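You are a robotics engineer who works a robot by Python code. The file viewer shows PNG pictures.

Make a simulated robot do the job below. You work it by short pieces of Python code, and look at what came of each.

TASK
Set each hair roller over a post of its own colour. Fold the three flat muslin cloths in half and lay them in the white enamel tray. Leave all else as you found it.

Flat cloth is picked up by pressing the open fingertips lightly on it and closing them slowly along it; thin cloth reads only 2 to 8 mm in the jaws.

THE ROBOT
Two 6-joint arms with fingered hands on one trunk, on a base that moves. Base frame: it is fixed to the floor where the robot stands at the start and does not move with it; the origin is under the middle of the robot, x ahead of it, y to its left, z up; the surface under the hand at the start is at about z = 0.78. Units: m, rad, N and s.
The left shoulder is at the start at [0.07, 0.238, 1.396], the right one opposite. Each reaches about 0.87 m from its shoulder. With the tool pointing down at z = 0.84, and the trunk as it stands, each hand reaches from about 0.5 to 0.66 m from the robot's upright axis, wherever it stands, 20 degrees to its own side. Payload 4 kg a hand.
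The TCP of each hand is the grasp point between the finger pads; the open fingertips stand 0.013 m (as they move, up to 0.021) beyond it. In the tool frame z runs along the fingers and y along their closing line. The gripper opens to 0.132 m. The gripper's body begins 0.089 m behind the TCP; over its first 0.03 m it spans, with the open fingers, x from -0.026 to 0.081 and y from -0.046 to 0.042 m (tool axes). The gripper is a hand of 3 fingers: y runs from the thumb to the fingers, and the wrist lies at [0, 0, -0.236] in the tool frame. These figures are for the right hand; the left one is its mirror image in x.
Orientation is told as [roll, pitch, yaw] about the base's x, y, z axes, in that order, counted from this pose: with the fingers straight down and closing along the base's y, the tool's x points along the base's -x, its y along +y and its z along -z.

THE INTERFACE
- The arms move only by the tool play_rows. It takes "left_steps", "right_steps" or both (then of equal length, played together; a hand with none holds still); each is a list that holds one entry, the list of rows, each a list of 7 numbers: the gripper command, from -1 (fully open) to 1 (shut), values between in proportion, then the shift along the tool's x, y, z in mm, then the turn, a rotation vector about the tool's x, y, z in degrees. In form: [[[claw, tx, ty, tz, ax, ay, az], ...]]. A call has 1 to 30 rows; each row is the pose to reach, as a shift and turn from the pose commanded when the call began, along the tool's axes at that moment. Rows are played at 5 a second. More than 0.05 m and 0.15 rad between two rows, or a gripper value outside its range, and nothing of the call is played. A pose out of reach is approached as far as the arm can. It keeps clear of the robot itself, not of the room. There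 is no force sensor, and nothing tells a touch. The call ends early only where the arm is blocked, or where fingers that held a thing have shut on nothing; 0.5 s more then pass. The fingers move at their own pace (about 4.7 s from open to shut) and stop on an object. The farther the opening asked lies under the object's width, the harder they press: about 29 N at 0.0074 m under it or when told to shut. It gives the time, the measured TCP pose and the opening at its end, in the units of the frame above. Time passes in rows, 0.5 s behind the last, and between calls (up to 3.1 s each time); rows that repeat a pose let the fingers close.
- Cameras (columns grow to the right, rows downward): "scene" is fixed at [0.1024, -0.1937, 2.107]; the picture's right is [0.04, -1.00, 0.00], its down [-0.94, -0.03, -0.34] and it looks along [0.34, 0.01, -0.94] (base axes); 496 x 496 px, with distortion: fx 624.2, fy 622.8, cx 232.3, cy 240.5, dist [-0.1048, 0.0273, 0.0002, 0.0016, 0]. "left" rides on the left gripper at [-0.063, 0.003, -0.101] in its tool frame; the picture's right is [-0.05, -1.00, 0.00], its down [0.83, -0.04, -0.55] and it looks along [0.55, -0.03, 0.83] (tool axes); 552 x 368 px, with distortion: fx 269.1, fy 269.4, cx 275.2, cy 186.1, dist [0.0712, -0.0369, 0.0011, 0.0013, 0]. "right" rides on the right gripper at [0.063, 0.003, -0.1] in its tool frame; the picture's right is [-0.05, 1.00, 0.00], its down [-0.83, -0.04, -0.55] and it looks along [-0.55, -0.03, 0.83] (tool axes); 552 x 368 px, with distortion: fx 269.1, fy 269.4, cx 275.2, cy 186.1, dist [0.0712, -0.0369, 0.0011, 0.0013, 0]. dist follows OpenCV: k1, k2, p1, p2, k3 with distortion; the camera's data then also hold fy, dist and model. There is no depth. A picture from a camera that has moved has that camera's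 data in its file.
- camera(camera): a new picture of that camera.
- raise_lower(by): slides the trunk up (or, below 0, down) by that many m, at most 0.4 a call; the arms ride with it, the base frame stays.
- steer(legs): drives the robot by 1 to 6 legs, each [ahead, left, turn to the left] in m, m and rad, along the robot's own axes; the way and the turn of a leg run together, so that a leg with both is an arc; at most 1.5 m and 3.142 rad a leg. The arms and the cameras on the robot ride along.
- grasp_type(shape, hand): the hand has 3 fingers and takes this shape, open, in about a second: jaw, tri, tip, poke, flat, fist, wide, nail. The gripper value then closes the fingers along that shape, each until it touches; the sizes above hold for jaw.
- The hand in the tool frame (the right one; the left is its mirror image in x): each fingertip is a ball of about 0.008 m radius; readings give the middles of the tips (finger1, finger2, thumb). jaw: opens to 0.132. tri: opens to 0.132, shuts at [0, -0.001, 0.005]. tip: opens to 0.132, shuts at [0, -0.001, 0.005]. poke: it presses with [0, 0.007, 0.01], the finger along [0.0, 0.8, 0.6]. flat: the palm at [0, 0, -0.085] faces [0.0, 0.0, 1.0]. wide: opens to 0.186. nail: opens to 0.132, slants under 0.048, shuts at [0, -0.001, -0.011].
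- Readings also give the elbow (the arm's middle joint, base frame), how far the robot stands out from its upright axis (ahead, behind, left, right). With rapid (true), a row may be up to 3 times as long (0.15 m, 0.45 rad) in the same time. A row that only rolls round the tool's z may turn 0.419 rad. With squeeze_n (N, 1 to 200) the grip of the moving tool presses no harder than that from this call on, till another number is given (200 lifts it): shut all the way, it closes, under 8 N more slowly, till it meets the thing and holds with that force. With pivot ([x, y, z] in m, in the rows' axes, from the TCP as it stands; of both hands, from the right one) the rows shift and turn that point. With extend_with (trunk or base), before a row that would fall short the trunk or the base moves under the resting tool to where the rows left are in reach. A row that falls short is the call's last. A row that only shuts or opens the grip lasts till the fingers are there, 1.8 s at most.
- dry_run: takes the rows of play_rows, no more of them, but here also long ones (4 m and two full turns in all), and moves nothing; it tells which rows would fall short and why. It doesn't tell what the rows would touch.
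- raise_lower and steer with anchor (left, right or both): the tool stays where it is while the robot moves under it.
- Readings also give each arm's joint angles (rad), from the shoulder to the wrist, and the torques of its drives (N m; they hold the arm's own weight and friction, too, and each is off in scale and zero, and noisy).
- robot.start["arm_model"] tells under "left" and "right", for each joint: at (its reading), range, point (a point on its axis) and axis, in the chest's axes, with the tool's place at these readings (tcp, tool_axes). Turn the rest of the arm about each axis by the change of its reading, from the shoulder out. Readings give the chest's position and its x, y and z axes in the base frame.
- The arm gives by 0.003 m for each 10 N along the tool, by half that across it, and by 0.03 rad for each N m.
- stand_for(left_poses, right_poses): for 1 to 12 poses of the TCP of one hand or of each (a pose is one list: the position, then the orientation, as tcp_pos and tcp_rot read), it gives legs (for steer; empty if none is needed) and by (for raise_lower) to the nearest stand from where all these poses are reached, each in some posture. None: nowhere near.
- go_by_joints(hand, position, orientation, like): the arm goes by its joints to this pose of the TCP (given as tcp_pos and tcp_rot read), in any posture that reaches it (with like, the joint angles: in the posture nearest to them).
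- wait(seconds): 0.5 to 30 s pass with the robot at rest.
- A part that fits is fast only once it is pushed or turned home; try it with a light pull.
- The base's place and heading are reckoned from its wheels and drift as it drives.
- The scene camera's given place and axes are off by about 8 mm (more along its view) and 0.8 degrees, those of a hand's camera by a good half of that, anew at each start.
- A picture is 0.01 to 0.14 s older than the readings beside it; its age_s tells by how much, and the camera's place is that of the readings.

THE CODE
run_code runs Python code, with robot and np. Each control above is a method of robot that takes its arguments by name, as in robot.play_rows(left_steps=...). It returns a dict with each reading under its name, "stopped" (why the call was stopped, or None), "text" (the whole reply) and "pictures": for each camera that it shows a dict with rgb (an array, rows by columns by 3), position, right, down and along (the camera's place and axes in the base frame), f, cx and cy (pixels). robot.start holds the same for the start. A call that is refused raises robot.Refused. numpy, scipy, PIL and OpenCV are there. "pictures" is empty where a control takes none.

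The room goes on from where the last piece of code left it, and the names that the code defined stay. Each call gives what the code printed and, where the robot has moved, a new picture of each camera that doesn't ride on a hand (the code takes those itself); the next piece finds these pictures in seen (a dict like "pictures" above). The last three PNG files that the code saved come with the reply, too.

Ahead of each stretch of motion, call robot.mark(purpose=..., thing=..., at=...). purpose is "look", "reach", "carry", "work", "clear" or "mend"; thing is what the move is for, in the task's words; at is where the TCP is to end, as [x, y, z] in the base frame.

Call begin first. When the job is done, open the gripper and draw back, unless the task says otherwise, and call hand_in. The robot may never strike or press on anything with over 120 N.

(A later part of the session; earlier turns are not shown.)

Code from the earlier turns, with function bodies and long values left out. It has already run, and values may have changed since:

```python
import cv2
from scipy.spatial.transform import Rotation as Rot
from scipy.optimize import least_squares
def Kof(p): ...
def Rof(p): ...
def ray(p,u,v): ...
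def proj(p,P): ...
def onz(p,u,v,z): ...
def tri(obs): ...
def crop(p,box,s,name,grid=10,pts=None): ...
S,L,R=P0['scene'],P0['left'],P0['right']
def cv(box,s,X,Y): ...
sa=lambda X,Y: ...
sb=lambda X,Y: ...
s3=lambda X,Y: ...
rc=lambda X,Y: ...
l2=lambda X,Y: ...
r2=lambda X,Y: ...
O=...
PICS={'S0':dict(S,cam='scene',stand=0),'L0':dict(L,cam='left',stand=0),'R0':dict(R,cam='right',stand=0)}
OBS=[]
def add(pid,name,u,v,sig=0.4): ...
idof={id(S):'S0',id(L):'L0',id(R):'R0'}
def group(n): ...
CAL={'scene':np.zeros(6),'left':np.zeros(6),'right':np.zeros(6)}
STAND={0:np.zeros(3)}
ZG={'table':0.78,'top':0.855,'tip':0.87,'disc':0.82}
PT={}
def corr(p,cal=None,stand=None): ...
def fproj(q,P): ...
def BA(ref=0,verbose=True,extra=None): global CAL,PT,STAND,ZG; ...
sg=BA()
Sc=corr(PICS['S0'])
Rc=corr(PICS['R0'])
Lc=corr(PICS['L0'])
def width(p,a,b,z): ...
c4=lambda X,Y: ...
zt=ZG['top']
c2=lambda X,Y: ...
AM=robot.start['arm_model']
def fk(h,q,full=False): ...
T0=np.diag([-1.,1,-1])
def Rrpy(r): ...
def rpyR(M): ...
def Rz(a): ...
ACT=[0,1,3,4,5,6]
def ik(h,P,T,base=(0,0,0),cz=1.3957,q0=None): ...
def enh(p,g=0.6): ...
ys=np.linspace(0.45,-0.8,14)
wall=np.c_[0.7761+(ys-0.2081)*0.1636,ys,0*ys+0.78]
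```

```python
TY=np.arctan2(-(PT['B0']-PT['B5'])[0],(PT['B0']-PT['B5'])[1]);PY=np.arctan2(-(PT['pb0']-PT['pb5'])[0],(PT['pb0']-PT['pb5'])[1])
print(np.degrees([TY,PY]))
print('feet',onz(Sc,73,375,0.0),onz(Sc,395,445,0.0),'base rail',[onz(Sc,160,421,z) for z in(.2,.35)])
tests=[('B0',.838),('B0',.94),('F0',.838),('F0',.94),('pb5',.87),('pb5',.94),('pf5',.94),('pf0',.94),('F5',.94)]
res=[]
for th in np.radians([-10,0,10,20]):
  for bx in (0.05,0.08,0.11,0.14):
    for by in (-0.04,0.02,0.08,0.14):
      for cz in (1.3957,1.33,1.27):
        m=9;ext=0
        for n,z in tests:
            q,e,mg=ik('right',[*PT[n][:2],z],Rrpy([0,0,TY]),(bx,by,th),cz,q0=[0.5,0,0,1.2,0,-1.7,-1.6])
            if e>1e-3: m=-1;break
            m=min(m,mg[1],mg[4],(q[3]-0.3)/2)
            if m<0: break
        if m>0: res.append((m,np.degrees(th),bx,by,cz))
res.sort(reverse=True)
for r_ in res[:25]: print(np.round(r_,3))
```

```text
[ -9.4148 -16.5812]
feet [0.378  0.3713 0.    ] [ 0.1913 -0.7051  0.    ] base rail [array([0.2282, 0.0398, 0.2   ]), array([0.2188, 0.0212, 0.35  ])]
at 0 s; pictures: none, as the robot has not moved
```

```python
def show(b,cz,tests=tests):
    for n,z in tests:
        q,e,mg=ik('right',[*PT[n][:2],z],Rrpy([0,0,TY]),b,cz,q0=[0.5,0,0,1.2,0,-1.7,-1.6]);print(n,z,q.round(2),round(e,4),mg.min().round(2))
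show((0.11,0.08,0.17),1.3957)
show((0.14,0.14,0.),1.3957)
res=[]
for th in np.radians([-10,5,20,35]):
  for bx in (0.08,0.12,0.16):
    for by in (-0.04,0.02,0.08,0.14):
      for cz in (1.48,1.44,1.3957,1.35):
        m=9
        for n,z in tests:
            q,e,mg=ik('right',[*PT[n][:2],z],Rrpy([0,0,TY]),(bx,by,th),cz,q0=[0.5,0,0,1.2,0,-1.7,-1.6])
            m=min(m,mg[1],mg[4],(q[3]-0.3)/2,-e*10 if e>1e-3 else 9)
            if m<-0.2: break
        res.append((m,np.degrees(th),bx,by,cz))
res.sort(reverse=True)
for r_ in res[:15]: print(np.round(r_,3))
```

```text
B0 0.838 [ 0.79 -0.27  0.    0.44 -0.2  -1.26 -0.98] 0.0002 0.14
B0 0.94 [ 0.66 -0.32  0.    0.99 -0.25 -1.67 -1.06] 0.0001 0.08
F0 0.838 [ 0.47 -0.35  0.    0.95 -0.31 -1.45 -1.03] 0.0003 0.05
F0 0.94 [ 0.44 -0.43  0.    1.29 -0.39 -1.75 -1.12] 0.0002 -0.03
pb5 0.87 [-0.01  0.99  0.    0.96  1.09 -1.24 -1.77] 0.0001 0.76
pb5 0.94 [-0.23  1.24  0.    1.18  1.35 -1.23 -1.62] 0.0 0.77
pf5 0.94 [-0.43  1.26  0.    1.4   1.36 -1.14 -1.43] 0.0445 0.72
pf0 0.94 [-0.05  0.7   0.    1.83  0.71 -1.72 -1.07] 0.0002 0.28
F5 0.94 [ 0.13  0.26  0.    1.8   0.28 -1.93 -1.17] 0.0 0.08
B0 0.838 [ 0.68 -0.35  0.    0.6  -0.28 -1.32 -1.11] 0.0001 0.05
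B0 0.94 [ 0.59 -0.42  0.    1.06 -0.35 -1.68 -1.2 ] 0.0002 -0.02
F0 0.838 [ 0.38 -0.44  0.    1.03 -0.41 -1.46 -1.19] 0.0 -0.03
F0 0.94 [ 0.35 -0.54  0.    1.36 -0.51 -1.74 -1.3 ] 0.0 -0.14
pb5 0.87 [ 0.47  0.8   0.    0.58  0.73 -1.3  -2.09] 0.0001 0.54
pb5 0.94 [ 0.32  0.94  0.    0.91  0.88 -1.47 -1.93] 0.0 0.53
pf5 0.94 [-0.14  1.17  0.    1.23  1.23 -1.31 -1.73] 0.0 0.7
pf0 0.94 [ 0.09  0.56  0.    1.74  0.58 -1.8  -1.31] 0.0 0.21
F5 0.94 [ 0.18  0.18  0.    1.75  0.19 -1.93 -1.37] 0.0001 0.07
[0.008 5.    0.08  0.14  1.35 ]
[-0.019  5.     0.12   0.14   1.396]
[-0.021 20.     0.12   0.08   1.48 ]
[-0.051  5.     0.16   0.14   1.44 ]
[-0.12   5.     0.12   0.08   1.396]
[-0.15 35.    0.08  0.02  1.48]
[-0.155  5.     0.16   0.08   1.44 ]
[-0.166 20.     0.16   0.08   1.48 ]
[-0.191  5.     0.08   0.08   1.35 ]
[-0.206 35.     0.12   0.02   1.48 ]
[-0.209  5.     0.16   0.08   1.396]
[-0.21  5.    0.16  0.02  1.35]
[-0.215 35.     0.08   0.08   1.44 ]
[-0.216  5.     0.12   0.14   1.35 ]
[ -0.22 -10.     0.16   0.14   1.35]
at 0 s; pictures: none, as the robot has not moved
```

```python
from scipy.optimize import minimize
tests=[('B0',.832),('B0',.905),('F0',.832),('F0',.905),('pb5',.863),('pb5',.925),('pf5',.863),('pf5',.925),('pf0',.935),('F3',.93),('F5',.935)]
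Q={}
def score(x,det=False):
    m=[]
    for n,z in tests:
        q,e,mg=ik('right',[*PT[n][:2],z],Rrpy([0,0,TY]),x[:3],x[3],q0=Q.get((n,z),[0.5,0,0,1.2,0,-1.7,-1.6]))
        if e<1e-3: Q[(n,z)]=q
        m.append(min(mg[1],mg[4],(q[3]-0.3)/3,(1.3-q[1])/2) if e<1e-3 else -0.1-e*10)
        if det: print(n,z,q.round(2),round(m[-1],3))
    return -min(m)
for x0 in ([0.09,0.14,0.09,1.36],[0.12,0.08,0.3,1.45]):
    s=minimize(score,x0,method='Nelder-Mead',options=dict(maxfev=160,initial_simplex=np.vstack([x0,x0+np.diag([.02,.02,.08,.02])])))
    print(s.x,s.fun);score(s.x,True)
```

```text
[0.089  0.1362 0.0948 1.3632] -0.03268372525294133
B0 0.832 [ 0.85 -0.24  0.    0.43 -0.17 -1.3  -1.08] 0.043
B0 0.905 [ 0.74 -0.27  0.    0.85 -0.2  -1.61 -1.13] 0.127
F0 0.832 [ 0.51 -0.32  0.    0.98 -0.28 -1.52 -1.13] 0.079
F0 0.905 [ 0.5  -0.37  0.    1.22 -0.33 -1.74 -1.18] 0.033
pb5 0.863 [ 0.6   0.86  0.    0.4   0.71 -1.29 -2.12] 0.032
pb5 0.925 [ 0.4   0.98  0.    0.77  0.87 -1.47 -1.95] 0.156
pf5 0.863 [ 0.02  1.03  0.    0.97  1.1  -1.29 -1.84] 0.135
pf5 0.925 [-0.16  1.23  0.    1.15  1.32 -1.29 -1.72] 0.033
pf0 0.935 [ 0.14  0.69  0.    1.68  0.7  -1.8  -1.24] 0.209
F3 0.93 [ 0.35 -0.03  0.    1.61 -0.03 -1.96 -1.31] 0.044
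F5 0.935 [ 0.27  0.31  0.    1.69  0.32 -1.96 -1.27] 0.048
[0.12 0.1  0.3  1.45] 0.12414966104601052
B0 0.832 [ 0.61 -0.12  0.    0.59 -0.1  -1.21 -1.  ] 0.095
B0 0.905 [ 0.5  -0.14  0.    1.02 -0.12 -1.52 -1.03] 0.24
F0 0.832 [ 0.35 -0.19  0.    0.99 -0.18 -1.35 -1.  ] 0.214
F0 0.905 [ 0.3  -0.22  0.    1.29 -0.21 -1.6  -1.05] 0.177
pb5 0.863 [ 19.34   1.     0.     0.03  -8.51   1.17 -11.71] -2.615
pb5 0.925 [-0.41  1.18  0.    0.92  1.53 -1.02 -1.83] 0.058
pf5 0.863 [-0.52  1.08  0.    0.96  1.5  -0.87 -1.82] 0.112
pf5 0.925 [-1.2   1.57  0.    1.2   2.33 -0.53 -1.93] -0.124
pf0 0.935 [-0.38  0.97  0.    1.76  0.92 -1.31 -0.94] 0.164
F3 0.93 [ 0.06  0.16  0.    1.7   0.16 -1.76 -1.09] 0.248
F5 0.935 [-0.11  0.53  0.    1.78  0.53 -1.65 -1.  ] 0.36
at 0 s; pictures: none, as the robot has not moved
```

```python
def opt(ts,x0,free):
    global tests,Q
    tests=ts;Q={};x0=np.array(x0,float)
    def f(y):
        x=x0.copy();x[free]=y;return score(x)
    s=minimize(f,x0[free],method='Nelder-Mead',options=dict(maxfev=120,initial_simplex=np.vstack([x0[free],x0[free]+np.diag(np.array([.02,.02,.08,.02])[free])])))
    x=x0.copy();x[free]=s.x;print(x,s.fun);score(x,True)
opt([('B3',.835),('F2',.835),('F2',.91),('pb5',.866),('pb5',.94),('pf5',.94),('pf0',.94),('F5',.94)],[0.1,0.05,0,1.3957],[0,1])
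opt([('B0',.835),('B0',.91),('F0',.835),('F0',.91),('pb4',.866),('pb4',.94),('pf4',.94),('pf0',.94),('F3',.92),('F5',.94)],[0.12,0.17,0,1.3957],[0,1,2])
```

```text
[0.08   0.07   0.     1.3957] -0.022455494132778697
B3 0.835 [ 7.05 -0.19  0.    0.49 -0.14  5.01 -1.23] -3.0
F2 0.835 [ 0.53 -0.33  0.    0.84 -0.28 -1.41 -1.19] 0.074
F2 0.91 [ 0.49 -0.38  0.    1.14 -0.33 -1.65 -1.25] 0.023
pb5 0.866 [ 15.74   0.77   0.     0.03 -15.16  -0.48   5.09] -13.788
pb5 0.94 [ 0.44  0.77  0.    0.98  0.68 -1.56 -1.8 ] 0.227
pf5 0.94 [ 0.1   0.94  0.    1.32  0.94 -1.52 -1.61] 0.18
pf0 0.94 [ 0.29  0.26  0.    1.59  0.26 -1.88 -1.4 ] 0.128
F5 0.94 [ 0.37 -0.05  0.    1.51 -0.05 -1.88 -1.4 ] 0.126
[0.1038 0.1612 0.0838 1.3957] -0.0635361008946189
B0 0.835 [ 0.76 -0.22  0.    0.49 -0.16 -1.27 -1.12] 0.064
B0 0.91 [ 0.65 -0.25  0.    0.92 -0.2  -1.59 -1.17] 0.151
F0 0.835 [ 0.45 -0.29  0.    1.   -0.26 -1.47 -1.17] 0.112
F0 0.91 [ 0.42 -0.34  0.    1.26 -0.31 -1.7  -1.22] 0.064
pb4 0.866 [ 0.52  0.8   0.    0.49  0.71 -1.27 -2.05] 0.064
pb4 0.94 [ 0.33  0.94  0.    0.88  0.88 -1.47 -1.87] 0.178
pf4 0.94 [-0.15  1.17  0.    1.23  1.24 -1.3  -1.65] 0.064
pf0 0.94 [ 0.08  0.72  0.    1.63  0.72 -1.7  -1.28] 0.29
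F3 0.92 [ 0.27  0.03  0.    1.58  0.03 -1.86 -1.32] 0.15
F5 0.94 [ 0.2   0.37  0.    1.67  0.38 -1.87 -1.29] 0.136
at 0 s; pictures: none, as the robot has not moved
```

```python
from scipy.spatial.transform import Slerp
ST=dict(robot.start)
CMD={h:(np.array(ST[h+'_tcp_pos']),Rrpy(ST[h+'_tcp_rot'])) for h in('left','right')}
GAP={'left':0.132,'right':0.132}
def gcmd(g): return float(np.clip(1-2*g/0.132,-1,1))
def rows_for(h,poses):
    p0,R0=CMD[h]
    return [[gcmd(g),*(R0.T@(np.array(p)-p0)*1000).tolist(),*np.degrees(Rot.from_matrix(R0.T@M).as_rotvec()).tolist()] for p,M,g in poses]
def emu(P,M,b,cz):
    Z=Rz(b[2]);p=Z.T@(np.array(P)-[b[0],b[1],0]);p[2]+=1.3957-cz
    return p+[-0.0038,-0.0009,0],Z.T@M,0.132
b=(0.095,0.14,0.09);cz=1.365
for n,z in [('B0',.835),('B0',.91),('F0',.835),('F0',.91),('pb5',.866),('pb5',.94),('pf5',.94),('pf0',.94),('F3',.93),('F5',.94)]:
    r=robot.dry_run(right_steps=[rows_for('right',[emu([*PT[n][:2],z],Rrpy([0,0,TY]),b,cz)])])
    print(n,z,r['text'])
print(r.keys())
```

```text
B0 0.835 right hand would fall short: row 1 (row 1: the arm would meet the robot's body; short by 0.24 m and 0.262 rad; another posture of the arm reaches the last pose; with extend_with the robot looks for a place from which the rows are in reach)
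right fingertips at the last pose, as now bent (base frame): [[0.611, -0.015, 0.862], [0.634, -0.021, 0.862], [0.585, -0.162, 0.863]]
B0 0.91 right hand would fall short: row 1 (row 1: the arm would meet the robot's body; short by 0.228 m and 0.262 rad; another posture of the arm reaches the last pose; with extend_with the robot looks for a place from which the rows are in reach)
right fingertips at the last pose, as now bent (base frame): [[0.611, -0.015, 0.937], [0.634, -0.021, 0.937], [0.585, -0.162, 0.938]]
F0 0.835 right hand would fall short: row 1 (row 1: the arm would meet the robot's body; short by 0.204 m and 0.262 rad; no clear posture reaches the last pose from here; it does with the base 0.0 m ahead and 0.1 to the left; it does with the tool turned by [0.506, -0.14, 0.0] rad about the base axes; with extend_with the robot looks for a place from which the rows are in reach)
right fingertips at the last pose, as now bent (base frame): [[0.552, 0.001, 0.862], [0.575, -0.005, 0.862], [0.526, -0.147, 0.863]]
F0 0.91 right hand would fall short: row 1 (row 1: the arm would meet the robot's body; short by 0.19 m and 0.262 rad; no clear posture reaches the last pose from here; it does with the base 0.0 m ahead and 0.1 to the left; it does with the tool turned by [0.227, 0.14, 0.0] rad about the base axes; with extend_with the robot looks for a place from which the rows are in reach)
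right fingertips at the last pose, as now bent (base frame): [[0.552, 0.001, 0.937], [0.575, -0.005, 0.937], [0.526, -0.147, 0.938]]
pb5 0.866 every row is in reach
right fingertips at the last pose, as now bent (base frame): [[0.407, -0.637, 0.892], [0.43, -0.643, 0.892], [0.381, -0.784, 0.893]]
pb5 0.94 every row is in reach
right fingertips at the last pose, as now bent (base frame): [[0.407, -0.637, 0.966], [0.43, -0.643, 0.966], [0.381, -0.784, 0.967]]
pf5 0.94 every row is in reach
right fingertips at the last pose, as now bent (base frame): [[0.351, -0.614, 0.966], [0.374, -0.62, 0.966], [0.325, -0.761, 0.967]]
pf0 0.94 every row is in reach
right fingertips at the last pose, as now bent (base frame): [[0.45, -0.365, 0.967], [0.473, -0.371, 0.967], [0.424, -0.512, 0.968]]
F3 0.93 every row is in reach
right fingertips at the last pose, as now bent (base frame): [[0.512, -0.156, 0.957], [0.535, -0.162, 0.957], [0.486, -0.303, 0.958]]
F5 0.94 every row is in reach
right fingertips at the last pose, as now bent (base frame): [[0.485, -0.26, 0.967], [0.509, -0.266, 0.967], [0.459, -0.408, 0.968]]
dict_keys(['stopped', 'text', 'every row is in reach', 'right fingertips at the last pose, as now bent (base frame)', 'pictures'])
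at 0 s; pictures: scene
```

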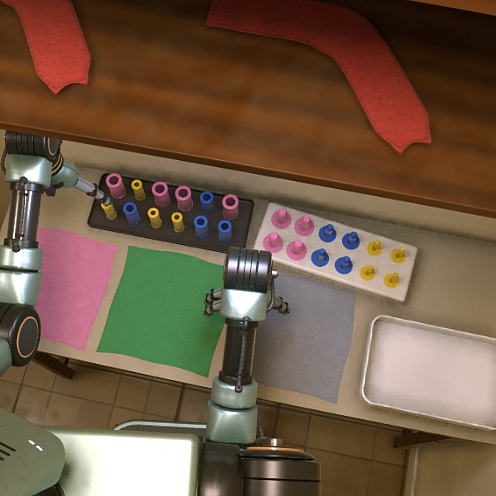

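```python
import re
def probe(x,z,yaw=0,h='right'):
    p0,R0=CMD[h];M=Rrpy([0,0,yaw])
    poses=[(np.array([x,-0.26,z]),M,0.132)]+[(np.array([x,y,z]),M,0.132) for y in np.arange(-0.25,0.03,0.01)]
    r=robot.dry_run(right_steps=[rows_for(h,poses)])
    m=re.search(r'row[s]? (\d+)',r['text'].split('\n')[0])
    if not m: print(x,z,'all');return
    k=int(m.group(1));y=poses[max(k-2,0)][0][1]
    q,e,mg=ik(h,[x,y,z],M,(-0.0038,-0.0009,0))
    print(x,z,'ymax',round(y,2),q.round(2),r['text'].split('\n')[0][:120])
for z in(0.79,0.86,0.94):
    for x in(0.36,0.44,0.52,0.58): probe(x,z)
```

```text
0.36 0.79 ymax -0.18 [-0.17 -0.18  0.    1.66 -0.18 -1.49 -1.59] right hand would fall short: row 10, 11, 12, 13, 14, 15, 16, 17, 18, 19, 20, 21, 22, 23, 24, 25, 26, 27, 28, 29, 30 (row
0.44 0.79 ymax -0.17 [ 0.09 -0.17  0.    1.39 -0.17 -1.48 -1.54] right hand would fall short: row 11, 12, 13, 14, 15, 16, 17, 18, 19, 20, 21, 22, 23, 24, 25, 26, 27, 28, 29, 30 (row 11:
0.52 0.79 ymax -0.14 [ 0.39 -0.19  0.    0.97 -0.18 -1.37 -1.46] right hand would fall short: row 14, 15, 16, 17, 18, 19, 20, 21, 22, 23, 24, 25, 26, 27, 28, 29, 30 (row 14: the arm wou
0.58 0.79 ymax -0.12 [ 0.85 -0.19  0.    0.19 -0.14 -1.05 -1.36] right hand would fall short: row 16, 17, 18, 19, 20, 21, 22, 23, 24, 25, 26, 27, 28, 29, 30 (row 16: the arm is stretche
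0.36 0.86 ymax -0.2 [-0.18 -0.16  0.    1.9  -0.16 -1.72 -1.62] right hand would fall short: row 8, 9, 10, 11, 12, 13, 14, 15, 16, 17, 18, 19, 20, 21, 22, 23, 24, 25, 26, 27, 28, 29, 3
0.44 0.86 ymax -0.18 [ 0.07 -0.18  0.    1.63 -0.18 -1.7  -1.58] right hand would fall short: row 10, 11, 12, 13, 14, 15, 16, 17, 18, 19, 20, 21, 22, 23, 24, 25, 26, 27, 28, 29, 30 (row
0.52 0.86 ymax -0.17 [ 0.34 -0.16  0.    1.29 -0.15 -1.63 -1.53] right hand would fall short: row 11, 12, 13, 14, 15, 16, 17, 18, 19, 20, 21, 22, 23, 24, 25, 26, 27, 28, 29, 30 (row 11:
0.58 0.86 ymax -0.1 [ 0.62 -0.25  0.    0.81 -0.2  -1.46 -1.4 ] right hand would fall short: row 18, 19, 20, 21, 22, 23, 24, 25, 26, 27, 28, 29, 30 (row 18: the arm would meet the robo
0.36 0.94 ymax -0.21 [-0.13 -0.16  0.    2.11 -0.17 -1.98 -1.66] right hand would fall short: row 7, 8, 9, 10, 11, 12, 13, 14, 15, 16, 17, 18, 19, 20, 21, 22, 23, 24, 25, 26, 27, 28, 29
0.44 0.94 ymax -0.19 [ 0.11 -0.18  0.    1.84 -0.2  -1.95 -1.62] right hand would fall short: row 9, 10, 11, 12, 13, 14, 15, 16, 17, 18, 19, 20, 21, 22, 23, 24, 25, 26, 27, 28, 29, 30 (
0.52 0.94 ymax -0.17 [ 0.36 -0.19  0.    1.5  -0.18 -1.87 -1.56] right hand would fall short: row 11, 12, 13, 14, 15, 16, 17, 18, 19, 20, 21, 22, 23, 24, 25, 26, 27, 28, 29, 30 (row 11:
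0.58 0.94 ymax -0.12 [ 0.58 -0.25  0.    1.14 -0.21 -1.73 -1.47] right hand would fall short: row 16, 17, 18, 19, 20, 21, 22, 23, 24, 25, 26, 27, 28, 29, 30 (row 16: the arm would meet
at 0 s; pictures: scene
```

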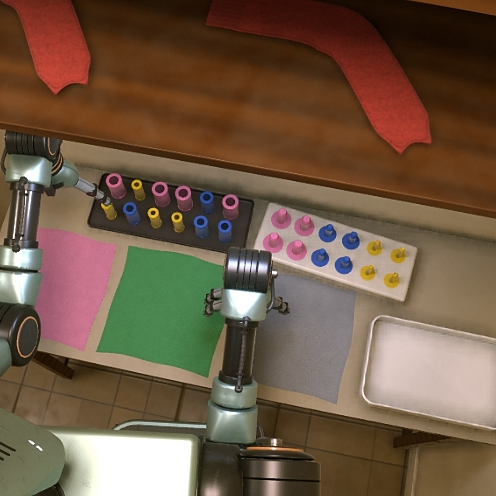

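```python
def armq(h,P,M,b,cz):
    # closed form for the first joints, then refine
    sgn=-1 if h=='right' else 1
    Z=Rz(b[2]);W=Z.T@(np.array(P)-M[:,2]*0.2364-[b[0],b[1],cz])-[0.0073+0.0665,sgn*0.2377,0.0006]
    D=np.linalg.norm(W);L1=0.3205;L2=0.3215
    return W,D
def margin(h,P,M,b,cz):
    W,D=armq(h,P,M,b,cz)
    if D>0.636: return None,-(D-0.6)*3
    sg=-1 if h=='right' else 1
    e4=2*np.arccos(D/0.642);s=np.clip(sg*W[1]/(0.321*(1+np.cos(e4))),-.97,.97)
    q2=np.arcsin(s);q1=np.arctan2(W[0],-W[2])-np.arctan2(np.sin(e4),(1+np.cos(e4))*np.cos(q2))
    yaw=rpyR(Rz(b[2]).T@M)[2]
    q,e,mg=ik(h,P,M,b,cz,q0=[q1,q2,0,e4+0.1,q2,-1.5,sg*(yaw+1.57)])
    if e>1e-3: return None,-0.1-e*3
    lim=-0.17-0.35*max(0,q[0]-0.4)
    return q,min(q[1]-lim,mg[4],(q[3]-0.3)/3,(1.4-q[1])/2)
def score(x,det=False):
    m=[]
    for n,z in tests:
        q,g=margin('right',[*PT[n][:2],z],Rrpy([0,0,TY]),x[:3],x[3]);m.append(g)
        if det: print(n,z,None if q is None else q.round(2),round(g,3))
    return -min(m)
opt([('B3',.835),('F3',.835),('F3',.91),('pb5',.866),('pb5',.94),('pf5',.94),('pf0',.94),('F5',.94)],[0.1,0.1,0.05,1.3957],[0,1,2])
opt([('B2',.835),('F2',.835),('F2',.91),('pb5',.866),('pb5',.94),('pf5',.94),('pf0',.94),('F5',.94)],[0.09,0.12,0.1,1.38],[0,1,2,3])
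opt([('B0',.835),('B0',.91),('F0',.835),('F0',.91),('pb4',.866),('pb4',.94),('pf4',.866),('pf4',.94),('pf0',.94),('F3',.92),('F5',.94)],[0.09,0.17,0.2,1.38],[0,1,2,3])
```

```text
[0.1051 0.1205 0.0811 1.3957] -0.07937722834156763
B3 0.835 [ 0.48 -0.04  0.    1.   -0.03 -1.49 -1.31] 0.164
F3 0.835 [ 0.27 -0.08  0.    1.32 -0.07 -1.59 -1.31] 0.094
F3 0.91 [ 0.28 -0.09  0.    1.54 -0.09 -1.82 -1.32] 0.08
pb5 0.866 [ 0.45  0.83  0.    0.54  0.77 -1.27 -2.05] 0.079
pb5 0.94 [ 0.26  0.98  0.    0.91  0.94 -1.45 -1.87] 0.202
pf5 0.94 [-0.25  1.24  0.    1.24  1.34 -1.23 -1.66] 0.08
pf0 0.94 [ 0.09  0.61  0.    1.7   0.62 -1.77 -1.25] 0.235
F5 0.94 [ 0.22  0.23  0.    1.7   0.24 -1.91 -1.29] 0.096
[0.0396 0.0859 0.1886 1.382 ] -0.053041226530986675
B2 0.835 [ 0.82 -0.05  0.    0.46 -0.04 -1.29 -1.17] 0.054
F2 0.835 [ 0.51 -0.1   0.    1.   -0.09 -1.52 -1.16] 0.106
F2 0.91 [ 0.5  -0.12  0.    1.26 -0.1  -1.76 -1.18] 0.087
pb5 0.866 [ 0.51  0.86  0.    0.46  0.76 -1.28 -2.01] 0.053
pb5 0.94 [ 0.3   1.01  0.    0.85  0.95 -1.46 -1.81] 0.184
pf5 0.94 [-0.28  1.29  0.    1.22  1.41 -1.22 -1.57] 0.053
pf0 0.94 [ 0.19  0.62  0.    1.59  0.63 -1.78 -1.2 ] 0.223
F5 0.94 [ 0.34  0.29  0.    1.56  0.28 -1.9  -1.22] 0.11
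[0.094  0.1673 0.1911 1.399 ] 0.02836401536828581
B0 0.835 [ 0.65 -0.11  0.    0.71 -0.09 -1.37 -1.13] 0.138
B0 0.91 [ 0.59 -0.12  0.    1.05 -0.1  -1.65 -1.15] 0.115
F0 0.835 [ 0.39 -0.17  0.    1.11 -0.16 -1.51 -1.14] 0.001
F0 0.91 [ 0.38 -0.2   0.    1.36 -0.19 -1.75 -1.17] -0.028
pb4 0.866 [ 0.45  0.9   0.    0.38  0.85 -1.2  -2.11] 0.026
pb4 0.94 [ 0.13  1.08  0.    0.84  1.11 -1.36 -1.86] 0.158
pf4 0.866 [-0.16  1.06  0.    0.95  1.24 -1.15 -1.81] 0.169
pf4 0.94 [-0.62  1.46  0.    1.19  1.72 -0.96 -1.68] -0.028
pf0 0.94 [-0.12  0.97  0.    1.64  0.97 -1.5  -1.16] 0.214
F3 0.92 [ 0.21  0.21  0.    1.64  0.22 -1.84 -1.2 ] 0.163
F5 0.94 [ 0.09  0.59  0.    1.71  0.6  -1.77 -1.14] 0.232
at 0 s; pictures: none, as the robot has not moved
```

```python
tA=[('B3',.835),('F2',.835),('F2',.87),('F3',.91),('pb5',.866),('pb5',.93),('pf5',.93),('pf0',.94),('F5',.94)]
tB=[('B0',.835),('B0',.87),('F0',.835),('F0',.85),('F1',.9),('pb4',.866),('pb4',.94),('pf4',.866),('pf4',.925),('pf0',.94),('F3',.92),('F5',.94)]
opt(tA,[0.08,0.1,0.12,1.3957],[0,1,2])
opt(tB,[0.09,0.17,0.19,1.3957],[0,1,2])
opt(tB,[0.07,0.16,0.2,1.38],[0,1,2,3])
```

```text
[0.0275 0.0618 0.2266 1.3957] -0.07517798715042479
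B3 0.835 [ 0.76  0.04  0.    0.53  0.03 -1.3  -1.21] 0.077
F2 0.835 [ 0.56 -0.09  0.    0.87 -0.08 -1.44 -1.12] 0.132
F2 0.87 [ 0.54 -0.1   0.    1.03 -0.09 -1.57 -1.13] 0.116
F3 0.91 [ 0.45 -0.    0.    1.29 -0.   -1.74 -1.18] 0.185
pb5 0.866 [ 0.42  0.86  0.    0.53  0.81 -1.26 -1.93] 0.077
pb5 0.93 [ 0.23  1.    0.    0.87  0.98 -1.41 -1.76] 0.189
pf5 0.93 [-0.3   1.25  0.    1.23  1.37 -1.18 -1.53] 0.075
pf0 0.94 [ 0.18  0.6   0.    1.57  0.6  -1.76 -1.18] 0.248
F5 0.94 [ 0.34  0.27  0.    1.51  0.26 -1.86 -1.2 ] 0.151
[0.0661 0.1472 0.2346 1.3957] -0.028879194577136946
B0 0.835 [ 0.81 -0.08  0.    0.43 -0.06 -1.25 -1.1 ] 0.044
B0 0.87 [ 0.72 -0.08  0.    0.71 -0.06 -1.44 -1.11] 0.138
F0 0.835 [ 0.49 -0.14  0.    0.98 -0.12 -1.48 -1.09] 0.062
F0 0.85 [ 0.48 -0.14  0.    1.04 -0.13 -1.53 -1.1 ] 0.054
F1 0.9 [ 0.39 -0.05  0.    1.35 -0.05 -1.74 -1.16] 0.117
pb4 0.866 [ 0.45  0.9   0.    0.39  0.86 -1.21 -2.06] 0.029
pb4 0.94 [ 0.13  1.09  0.    0.84  1.11 -1.37 -1.82] 0.155
pf4 0.866 [-0.17  1.07  0.    0.96  1.24 -1.15 -1.75] 0.165
pf4 0.925 [-0.47  1.34  0.    1.16  1.56 -1.05 -1.63] 0.029
pf0 0.94 [-0.07  0.95  0.    1.61  0.95 -1.53 -1.14] 0.226
F3 0.92 [ 0.27  0.22  0.    1.56  0.22 -1.83 -1.17] 0.174
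F5 0.94 [ 0.14  0.57  0.    1.65  0.58 -1.78 -1.13] 0.224
[0.0613 0.1507 0.2066 1.3777] -0.0414655407957685
B0 0.835 [ 0.84 -0.1   0.    0.44 -0.07 -1.29 -1.11] 0.047
B0 0.87 [ 0.76 -0.11  0.    0.7  -0.08 -1.47 -1.12] 0.134
F0 0.835 [ 0.52 -0.16  0.    0.99 -0.14 -1.51 -1.11] 0.049
F0 0.85 [ 0.51 -0.17  0.    1.05 -0.15 -1.57 -1.12] 0.041
F1 0.9 [ 0.43 -0.08  0.    1.35 -0.07 -1.78 -1.18] 0.101
pb4 0.866 [ 0.5   0.9   0.    0.42  0.8  -1.26 -2.04] 0.042
pb4 0.94 [ 0.24  1.06  0.    0.83  1.03 -1.43 -1.84] 0.168
pf4 0.866 [-0.11  1.07  0.    0.99  1.2  -1.21 -1.74] 0.164
pf4 0.925 [-0.35  1.32  0.    1.17  1.48 -1.15 -1.63] 0.042
pf0 0.94 [ 0.02  0.91  0.    1.6   0.91 -1.61 -1.17] 0.247
F3 0.92 [ 0.32  0.19  0.    1.56  0.19 -1.88 -1.2 ] 0.129
F5 0.94 [ 0.21  0.54  0.    1.64  0.55 -1.84 -1.16] 0.162
at 0 s; pictures: none, as the robot has not moved
```

```python
print('behind',onz(Lc,240,301,0.),onz(Lc,150,305,0.),onz(Lc,385,320,0.))
def upd(r):
    global ST
    for k,v in r.items():
        if k!='pictures': ST[k]=v
def pose(h): return np.array(ST[h+'_tcp_pos']),Rrpy(ST[h+'_tcp_rot'])
def sync(hs=('left','right')):
    for h in hs: CMD[h]=pose(h)
def leg_to(x,y,th):
    x0,y0,t0=ST['robot x, y, heading'];d=Rz(-t0)[:2,:2]@[x-x0,y-y0];a=th-t0
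    if abs(a)>1e-4:
        V=np.array([[np.sin(a),-(1-np.cos(a))],[1-np.cos(a),np.sin(a)]])/a;d=np.linalg.solve(V,d)
    return [float(d[0]),float(d[1]),float(a)]
def brief():
    for h in('left','right'): print(h,np.array(ST[h+'_tcp_pos']),np.degrees(ST[h+'_tcp_rot']).round(1),'gap',ST[h+'_finger_gap'],'q',ST[h+'_joint angles'])
    print('t',ST['t'],'base',ST['robot x, y, heading'],'chest',ST['chest position'],'stopped',ST['stopped'])
NST=0;NP=0
def snap(c):
    global NP
    r=robot.camera(camera=c);NP+=1;pid=c[0].upper()+str(NP)
    PICS[pid]=dict(r['pictures'][c],cam=c,stand=NST)
    if c!='scene': PICS[pid].update(tcp=pose(c),tips=np.array(ST[c+'_fingertips']),gap=ST[c+'_finger_gap'])
    return pid
robot.mark(purpose='reach',thing='hair rollers',at=[0.473,-0.041,0.94])
r=robot.steer(legs=[leg_to(0.035,0.068,0.215)]);upd(r);sync();print(r['text']);NST=1
a=snap('right');b=snap('left');s1=snap('scene');print(a,b,s1)
vis=[n for n in PT if group(n) in('top','tip','table')]
crop(PICS[a],(0,0,552,368),2.7,'a.png',20,pts=proj(corr(PICS[a]),[PT[n] for n in vis]))
crop(PICS[b],(0,0,552,368),2,'b.png',20)
```

```text
behind [-1.0271  0.3087  0.    ] [-1.0959  0.9169  0.    ] [-1.1773 -0.7185  0.    ]
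t: 1.8
left_tcp_pos: [0.5817, 0.356, 0.996]
left_tcp_rot: [0.0, 0.002, 0.22]
left_finger_gap: 0.1319
left_shape: jaw
left_fingertips: [[-0.0118, 0.0732, 0.0045], [0.012, 0.0749, 0.0048], [0.0, -0.0754, 0.0042]]
left_joint angles: [0.639, -0.175, 0.0, 1.257, -0.148, -1.899, 1.628]
left_joint torques: [14.87, -3.13, -0.49, 5.44, 0.1, -0.03, 0.03]
left_elbow: [0.274, 0.31, 1.161]
right_tcp_pos: [0.4738, -0.037, 0.9399]
right_tcp_rot: [0.0, 0.002, 0.22]
right_finger_gap: 0.1319
right_shape: jaw
right_fingertips: [[0.0119, 0.0736, 0.005], [-0.0114, 0.0745, 0.0051], [-0.0006, -0.0747, 0.0042]]
right_joint angles: [-0.007, -0.171, 0.0, 1.99, -0.187, -1.976, -1.646]
right_joint torques: [5.88, -3.37, -0.79, 6.39, -0.11, -0.13, -0.04]
right_elbow: [0.174, -0.086, 1.08]
trunk travel left (down, up): [-0.842, 0.098]
robot x, y, heading: [0.0356, 0.0714, 0.223]
stands out: [0.68, 0.25, 0.3, 0.3]
chest position: [0.0417, 0.0716, 1.3957]
chest axes: [[0.976, 0.2179, -0.0024], [-0.2179, 0.976, 0.0], [0.0023, 0.0005, 1.0]]
R1 L2 S3
at 2 s; pictures: scene, a.png, b.png
```

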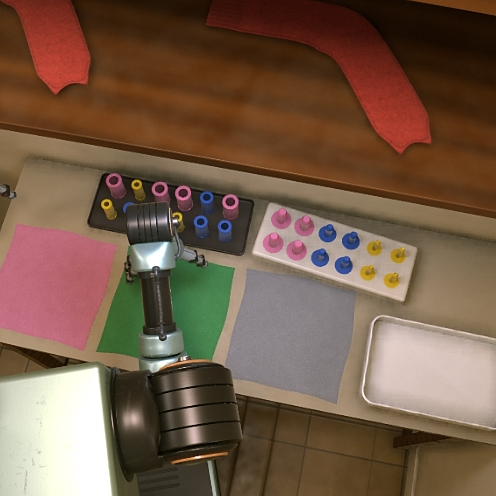

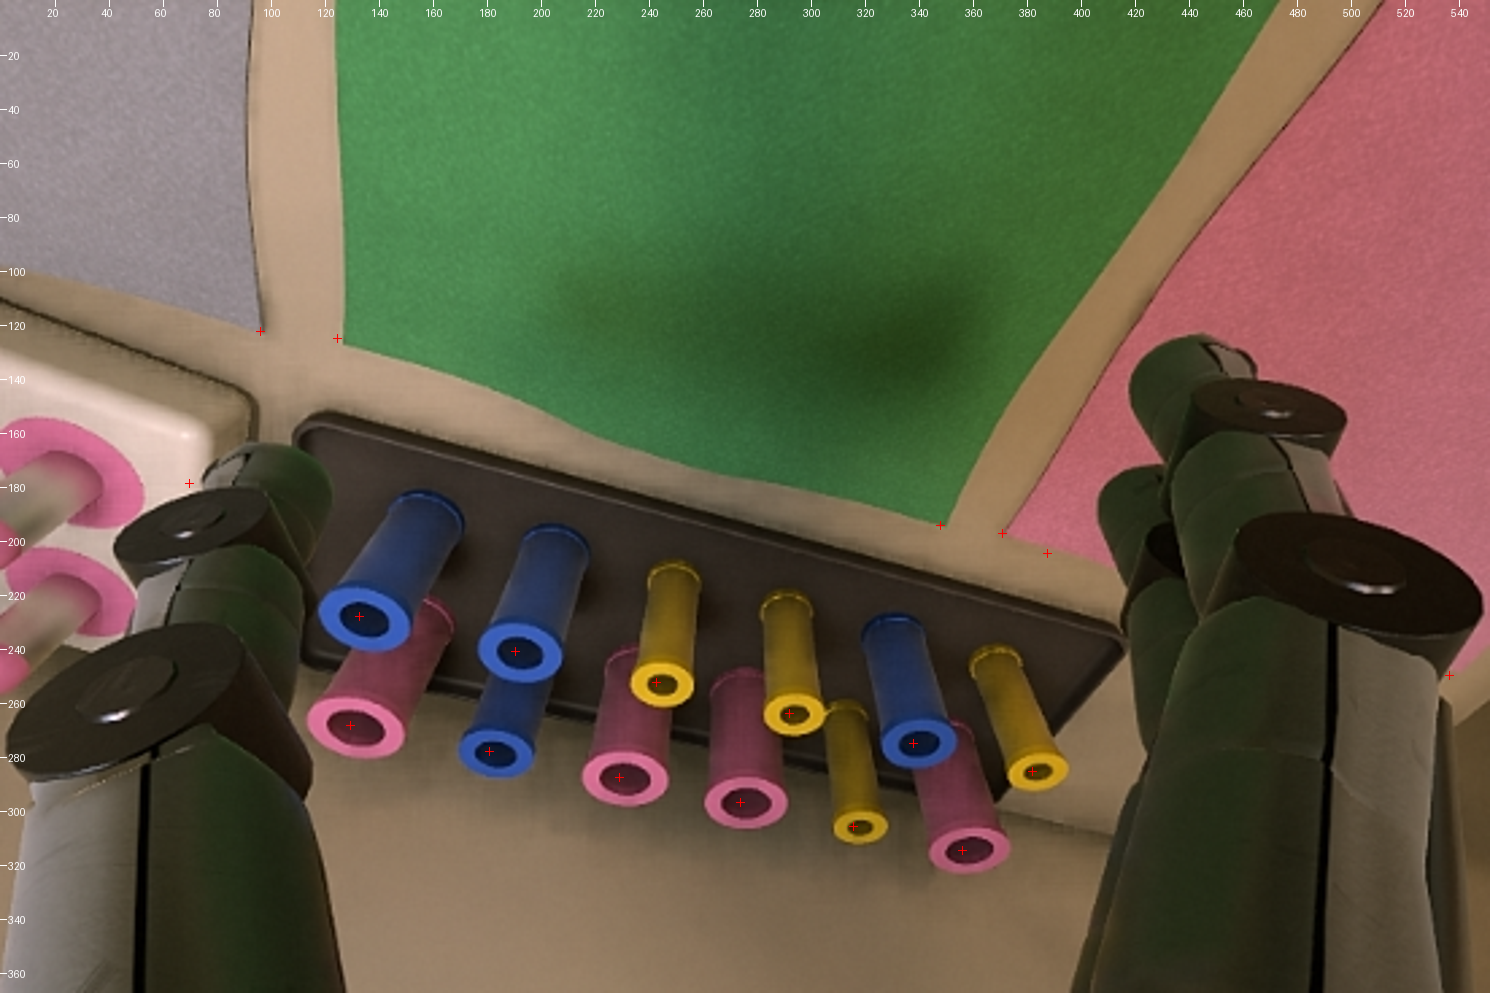

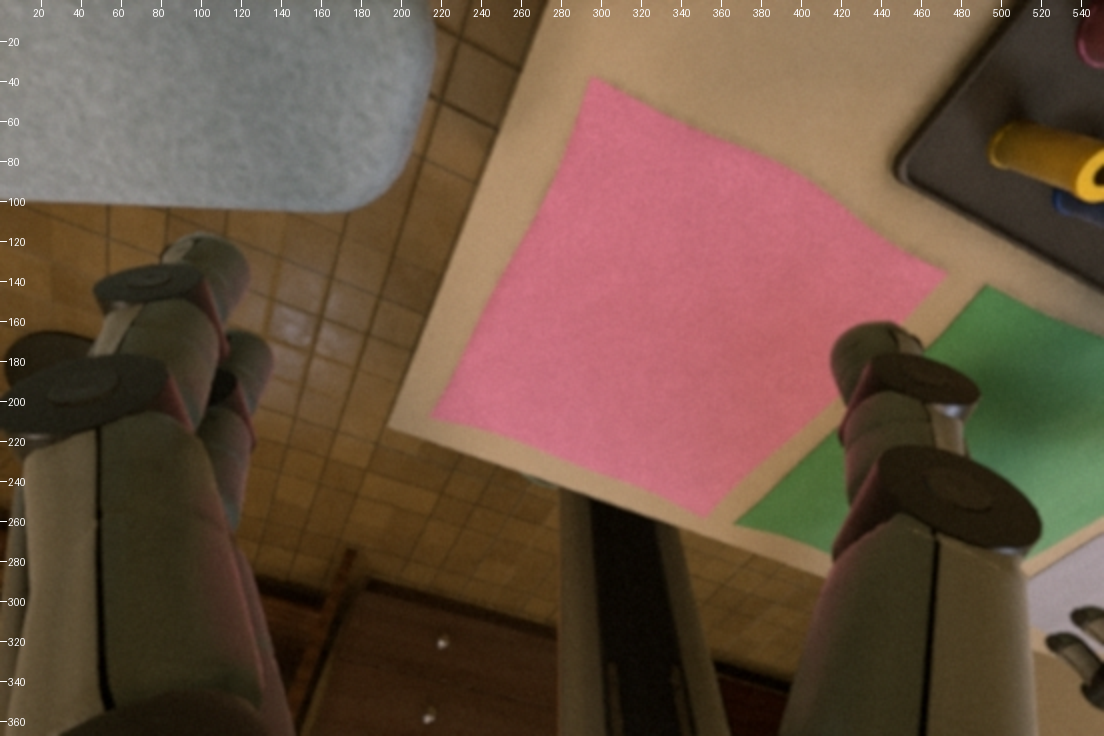

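```python
from scipy.ndimage import map_coordinates,gaussian_filter
COL={'B0':'p','B1':'y','B2':'p','B3':'p','B4':'b','B5':'p','F0':'y','F1':'b','F2':'y','F3':'y','F4':'b','F5':'b'}
for r_ in 'fb':
    for i in range(6): COL['p'+r_+str(i)]=COL['d'+r_+str(i)]='ppbbyy'[i]
RH={'p':.0108,'b':.0083,'y':.0058};RO={'p':.01825,'b':.01525,'y':.0125};RD={'p':.0228,'b':.0202,'y':.0178};RT={'p':.007,'b':.0046,'y':.0022}
def chan(p,kind,col):
    I=p['rgb'].astype(float)
    if kind=='lum': return I.max(2)
    s=I.sum(2)+30
    return {'p':(I[...,0]+I[...,2]-2*I[...,1]),'b':(2*I[...,2]-I[...,0]-I[...,1]),'y':(I[...,0]+I[...,1]-2*I[...,2])}[col]/s*300
AN=np.linspace(0,2*np.pi,48,endpoint=False);CIR=np.c_[np.cos(AN),np.sin(AN),0*AN]
def circ(pid,C,rad,kind,col,sign,rng=0.005,free_r=True):
    q=corr(PICS[pid]);I=gaussian_filter(chan(q,kind,col),0.5);C=np.array(C,float)
    dl=max(0.0007,0.8*np.linalg.norm(C-q['position'])/q['f'])
    def g(c,r):
        a=fproj(q,c+CIR*(r+dl));b=fproj(q,c+CIR*(r-dl))
        return sign*(map_coordinates(I,[a[:,1],a[:,0]],order=1,mode='nearest')-map_coordinates(I,[b[:,1],b[:,0]],order=1,mode='nearest'))
    def sc(x):
        d=g(C+[x[0],x[1],0],rad+(x[2] if free_r else 0));return -np.mean(np.sign(d)*np.sqrt(np.abs(d)))
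    gr=np.arange(-rng,rng+1e-6,0.001)
    x0=min(([a,b,0] for a in gr for b in gr),key=sc)
    s=minimize(sc,x0,method='Nelder-Mead',options=dict(initial_simplex=np.vstack([x0,np.array(x0)+np.eye(3)*.0005]),xatol=2e-5,fatol=1e-3))
    c=C+[s.x[0],s.x[1],0];d=g(c,rad+s.x[2]*free_r)
    return fproj(q,c)[0],c,rad+s.x[2],np.mean(d>0.3*np.percentile(d,75)),np.median(d)
def meas(pid,names,rng=0.005,keep=True,pr=True):
    out={}
    for n in names:
        uv=fproj(corr(PICS[pid]),PT[n])[0];H,W=PICS[pid]['rgb'].shape[:2]
        if not(8<uv[0]<W-8 and 8<uv[1]<H-8): continue
        c=COL[n];gk=group(n)
        if gk=='top': m=circ(pid,PT[n],RH[c],'lum',c,1,rng);rr=RH[c]
        elif gk=='disc': m=circ(pid,PT[n],RD[c],'col',c,-1,rng);rr=RD[c]
        else: m=circ(pid,PT[n],RT[c],'lum',c,-1,rng);rr=RT[c]
        ok=m[3]>(0.9 if gk=='top' else 0.7) and abs(m[2]-rr)<0.0013 and m[4]>8
        if pr: print(pid,n,'d mm',((m[1]-PT[n])[:2]*1000).round(1),'r',round(m[2]*1000,1),'q',round(m[3],2),round(m[4]),'ok' if ok else 'NO')
        if ok:
            out[n]=m[0]
            if keep:
                OBS[:]=[o for o in OBS if not(o[0]==pid and o[1]==n)];add(pid,n,*m[0],0.2 if pid[0]=='S' else 0.35)
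    return out
TOPS=[n for n in COL if group(n)=='top'];DISCS=[n for n in COL if group(n)=='disc']
meas('R1',TOPS+['df0','db0']);meas('R0',['F5','F4','B5','B4','df0','df1','df2','db0','db1','db2'],0.002);meas('S0',TOPS[:6]+TOPS[7:]+DISCS,0.002);meas('S3',['F0'],0.002);meas('L0',['F0','F1','F2','F3'],0.002)
c27=lambda X,Y:cv((0,0),2.7,X,Y)
for n,xy in dict(greyFL=(265,334),greenFR=(343,345),greenFL=(946,526),pinkFR=(1006,535)).items(): add('R1',n,*c27(*xy),0.7)
for n,xy in dict(pinkFL=(592,76),pinkFR=(949,273),greenFL=(987,284),pinkNR=(706,518),greenNL=(735,524)).items(): add('L2',n,*c2(*xy),0.7)
sg=BA(ref=1)
```

```text
R1 B0 d mm [-0.4  3.5] r 10.7 q 1.0 76 ok
R1 B1 d mm [0.5 3.5] r 5.7 q 1.0 78 ok
R1 B2 d mm [0.7 2.9] r 10.8 q 1.0 81 ok
R1 B3 d mm [1.2 2.6] r 10.7 q 1.0 87 ok
R1 B4 d mm [1.9 2.4] r 8.2 q 1.0 75 ok
R1 B5 d mm [1.7 2.1] r 10.7 q 1.0 99 ok
R1 F0 d mm [0.4 2.8] r 5.6 q 1.0 89 ok
R1 F1 d mm [0.4 2.7] r 8.2 q 1.0 65 ok
R1 F2 d mm [0.8 2.4] r 5.7 q 1.0 96 ok
R1 F3 d mm [1.1 2.3] r 5.8 q 1.0 105 ok
R1 F4 d mm [1.2 2. ] r 8.3 q 1.0 84 ok
R1 F5 d mm [1.6 1.8] r 8.3 q 1.0 94 ok
R1 df0 d mm [2.4 2.5] r 22.7 q 0.73 43 ok
R1 db0 d mm [1.4 2.7] r 22.4 q 0.73 42 ok
R0 F5 d mm [1.1 0.2] r 8.2 q 1.0 80 ok
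R0 F4 d mm [0.6 0.2] r 8.2 q 1.0 77 ok
R0 B5 d mm [0.9 0.4] r 10.6 q 1.0 89 ok
R0 B4 d mm [1.  0.6] r 8.1 q 1.0 65 ok
R0 df0 d mm [ 1.  -0.2] r 22.6 q 0.83 36 ok
R0 df1 d mm [ 1.  -0.2] r 22.7 q 0.83 38 ok
R0 df2 d mm [ 0.8 -0.2] r 19.4 q 0.85 115 ok
R0 db0 d mm [-0.5 -0. ] r 22.4 q 0.83 36 ok
R0 db1 d mm [-0.6 -0.4] r 22.8 q 0.83 34 ok
R0 db2 d mm [ 0.3 -0.9] r 19.7 q 0.58 87 NO
S0 B0 d mm [-0.5 -0.2] r 10.6 q 1.0 90 ok
S0 B1 d mm [-0.3  0.2] r 5.3 q 1.0 93 ok
S0 B2 d mm [-0.4 -0.1] r 10.6 q 1.0 88 ok
S0 B3 d mm [-0.3 -0.2] r 10.5 q 1.0 85 ok
S0 B4 d mm [ 0.1 -0.1] r 7.9 q 1.0 62 ok
S0 B5 d mm [-0.6  0.2] r 10.5 q 1.0 94 ok
S0 F1 d mm [-0.1 -0.5] r 7.9 q 1.0 65 ok
S0 F2 d mm [0.1 0.1] r 5.3 q 1.0 124 ok
S0 F3 d mm [0.  0.2] r 5.5 q 1.0 103 ok
S0 F4 d mm [-0.4  0.1] r 7.9 q 1.0 80 ok
S0 F5 d mm [-0.3  0.2] r 7.9 q 1.0 82 ok
S0 df0 d mm [0.8 0.3] r 22.6 q 1.0 37 ok
S0 df1 d mm [ 0.5 -0.2] r 22.6 q 1.0 38 ok
S0 df2 d mm [ 0.1 -0.4] r 19.3 q 1.0 102 ok
S0 df3 d mm [-0.2 -0.4] r 19.2 q 1.0 103 ok
S0 df4 d mm [-0.3 -1. ] r 16.5 q 1.0 90 NO
S0 df5 d mm [-0.2 -0.7] r 16.3 q 0.98 91 NO
S0 db0 d mm [ 0.2 -0.1] r 22.6 q 1.0 39 ok
S0 db1 d mm [ 0.2 -0.6] r 22.6 q 1.0 39 ok
S0 db2 d mm [ 0.1 -1.1] r 19.3 q 0.96 105 ok
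S0 db3 d mm [ 0.3 -0.5] r 19.1 q 0.96 108 ok
S0 db4 d mm [ 0.1 -0.8] r 16.5 q 0.98 90 NO
S0 db5 d mm [ 0.1 -0.8] r 16.6 q 0.98 92 ok
S3 F0 d mm [ 0.9 -0.3] r 5.5 q 1.0 98 ok
L0 F0 d mm [0.2 0.4] r 5.5 q 1.0 111 ok
L0 F1 d mm [-0.7 -0.1] r 8.0 q 1.0 96 ok
L0 F2 d mm [-0.6 -0.2] r 5.5 q 1.0 123 ok
L0 F3 d mm [-0.8 -0.5] r 5.5 q 1.0 122 ok
cost 19.682568478939054
{'scene': array([ 0.005 , -0.0058, -0.0003,  0.0029, -0.013 , -0.0045]), 'left': array([ 0.0024, -0.    , -0.0037, -0.0019, -0.0046, -0.0067]), 'right': array([ 0.0041, -0.0036,  0.0007, -0.0014,  0.0029,  0.0065])} 
sig {'scene': array([0.0052, 0.0052, 0.0078, 0.0039, 0.0037, 0.0038]), 'left': array([0.0028, 0.0026, 0.003 , 0.0034, 0.003 , 0.0039]), 'right': array([0.0029, 0.003 , 0.0026, 0.0029, 0.0028, 0.0033])}
{'table': (np.float64(0.7801), np.float64(0.0036)), 'top': (np.float64(0.8448), np.float64(0.0033)), 'tip': (np.float64(0.8597), np.float64(0.0033)), 'disc': (np.float64(0.8137), np.float64(0.0035))} {0: array([-0.0006,  0.0007,  0.003 ]), 1: array([0., 0., 0.])}
R0 rms 0.15 []
S0 rms 0.17 []
L0 rms 0.23 []
R1 rms 0.11 []
S3 rms 0.05 []
L2 rms 0.23 []
at 2 s; pictures: none, as the robot has not moved
```

```python
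RD.update(b=.0194,y=.0166,p=.0226)
meas('S0',DISCS,0.002,pr=False)
def ease(n): t=np.arange(1,n+1)/n; return 0.5*(3*t**2-2*t**3)+0.5*(1-np.cos(np.pi*t))/2
def slerp(A,B,t): return A@Rot.from_rotvec(Rot.from_matrix(A.T@B).as_rotvec()*t).as_matrix()
def curve(pts,rad=0.03):
    pts=[np.array(p,float) for p in pts];out=[pts[0]]
    rads=rad if isinstance(rad,(list,tuple)) else [rad]*len(pts)
    for i in range(1,len(pts)-1):
        a,b,c=pts[i-1],pts[i],pts[i+1];la=np.linalg.norm(b-a);lc=np.linalg.norm(c-b);rr=rads[i-1]
        p=b+(a-b)/la*min(rr,la*(0.5 if i>1 else 1));q=b+(c-b)/lc*min(rr,lc*(0.5 if i<len(pts)-2 else 1))
        out+=[(1-t)**2*p+2*t*(1-t)*b+t*t*q for t in np.linspace(0,1,12)]
    out.append(pts[-1]);return np.array(out)
def path(h,pts,M=None,gap=None,n=None,v=0.13,rad=0.03,start=None,gspan=(0,1),rspan=(0,1)):
    p0,R0,g0=start if start is not None else (*CMD[h],GAP[h])
    M=R0 if M is None else M;gap=g0 if gap is None else gap
    C=curve([p0]+list(pts),rad);s=np.r_[0,np.cumsum(np.linalg.norm(np.diff(C,axis=0),axis=1))]
    ang=np.linalg.norm(Rot.from_matrix(R0.T@M).as_rotvec())
    if n is None: n=int(np.ceil(max(s[-1]/v*5,ang/0.085/(rspan[1]-rspan[0]),3)))
    out=[]
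    for k,t in enumerate(ease(n)):
        p=np.array([np.interp(t*s[-1],s,C[:,j]) for j in range(3)])
        tg=np.clip(((k+1)/n-gspan[0])/(gspan[1]-gspan[0]),0,1);tr=np.clip((t-rspan[0])/(rspan[1]-rspan[0]),0,1)
        out.append((p,slerp(R0,M,tr),g0+(gap-g0)*tg))
    return out
def dry(**hs):
    r=robot.dry_run(**{h+'_steps':[rows_for(h,p)] for h,p in hs.items()})
    ok='fall short' not in r['text']
    if not ok: print('DRY:',r['text'][:700])
    return ok
def play(check=True,kw={},**hs):
    if check and not dry(**hs): raise RuntimeError('dry run failed')
    r=robot.play_rows(**{h+'_steps':[rows_for(h,p)] for h,p in hs.items()},**kw);upd(r)
    for h,p in hs.items():
        CMD[h]=(np.array(p[-1][0]),p[-1][1]);GAP[h]=p[-1][2]
        mp,mR=pose(h)
        print(h,'t',r['t'],'pos',mp,'err mm',((mp-CMD[h][0])*1000).round(1),'deg',np.degrees(Rot.from_matrix(mR@CMD[h][1].T).as_rotvec()).round(2),'gap',r[h+'_finger_gap'],'cz',r['chest position'][2])
    if r['stopped']: print('STOPPED',r['stopped'],r['text'][:400]);sync(list(hs));raise RuntimeError('stopped')
    return r
MT=Rrpy([0,0,TY])
tgt=np.r_[PT['F5'][:2],0.882]-MT[:,1]*0.0018
robot.mark(purpose='reach',thing='blue hair roller',at=tgt.tolist())
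pp=path('right',[tgt+[-0.02,0.02,0.04],tgt],MT,0.035,n=18,gspan=(0,0.85))
play(right=pp);brief();print(ST['right_fingertips'])
a=snap('right');print(a)
def tipsW(h='right'):
    p,M=pose(h);return p+np.array(ST[h+'_fingertips'])@M.T
crop(PICS[a],(0,0,552,368),2.7,'a.png',20,pts=proj(corr(PICS[a]),[PT[n] for n in TOPS+DISCS]+list(tipsW())))
```

```text
right t 6.5 pos [ 0.6048 -0.1481  0.8826] err mm [-0.9 -0.7  0.6] deg [0.13 0.09 0.02] gap 0.034 cz 1.3957
left [0.5821 0.3549 0.9958] [ 0.   0.1 12.6] gap 0.1319 q [0.639, -0.176, 0.0, 1.257, -0.148, -1.899, 1.628]
right [ 0.6048 -0.1481  0.8826] [ 0.1  0.1 -9.4] gap 0.034 q [0.284, 0.251, 0.0, 1.419, 0.244, -1.705, -1.225]
t 6.5 base [0.0355, 0.0712, 0.223] chest [0.0425, 0.0707, 1.3957] stopped None
[[0.0116, 0.0256, 0.0048], [-0.0121, 0.0257, 0.0058], [0.0004, -0.0256, 0.0032]]
R4
at 6 s; pictures: scene, a.png
```

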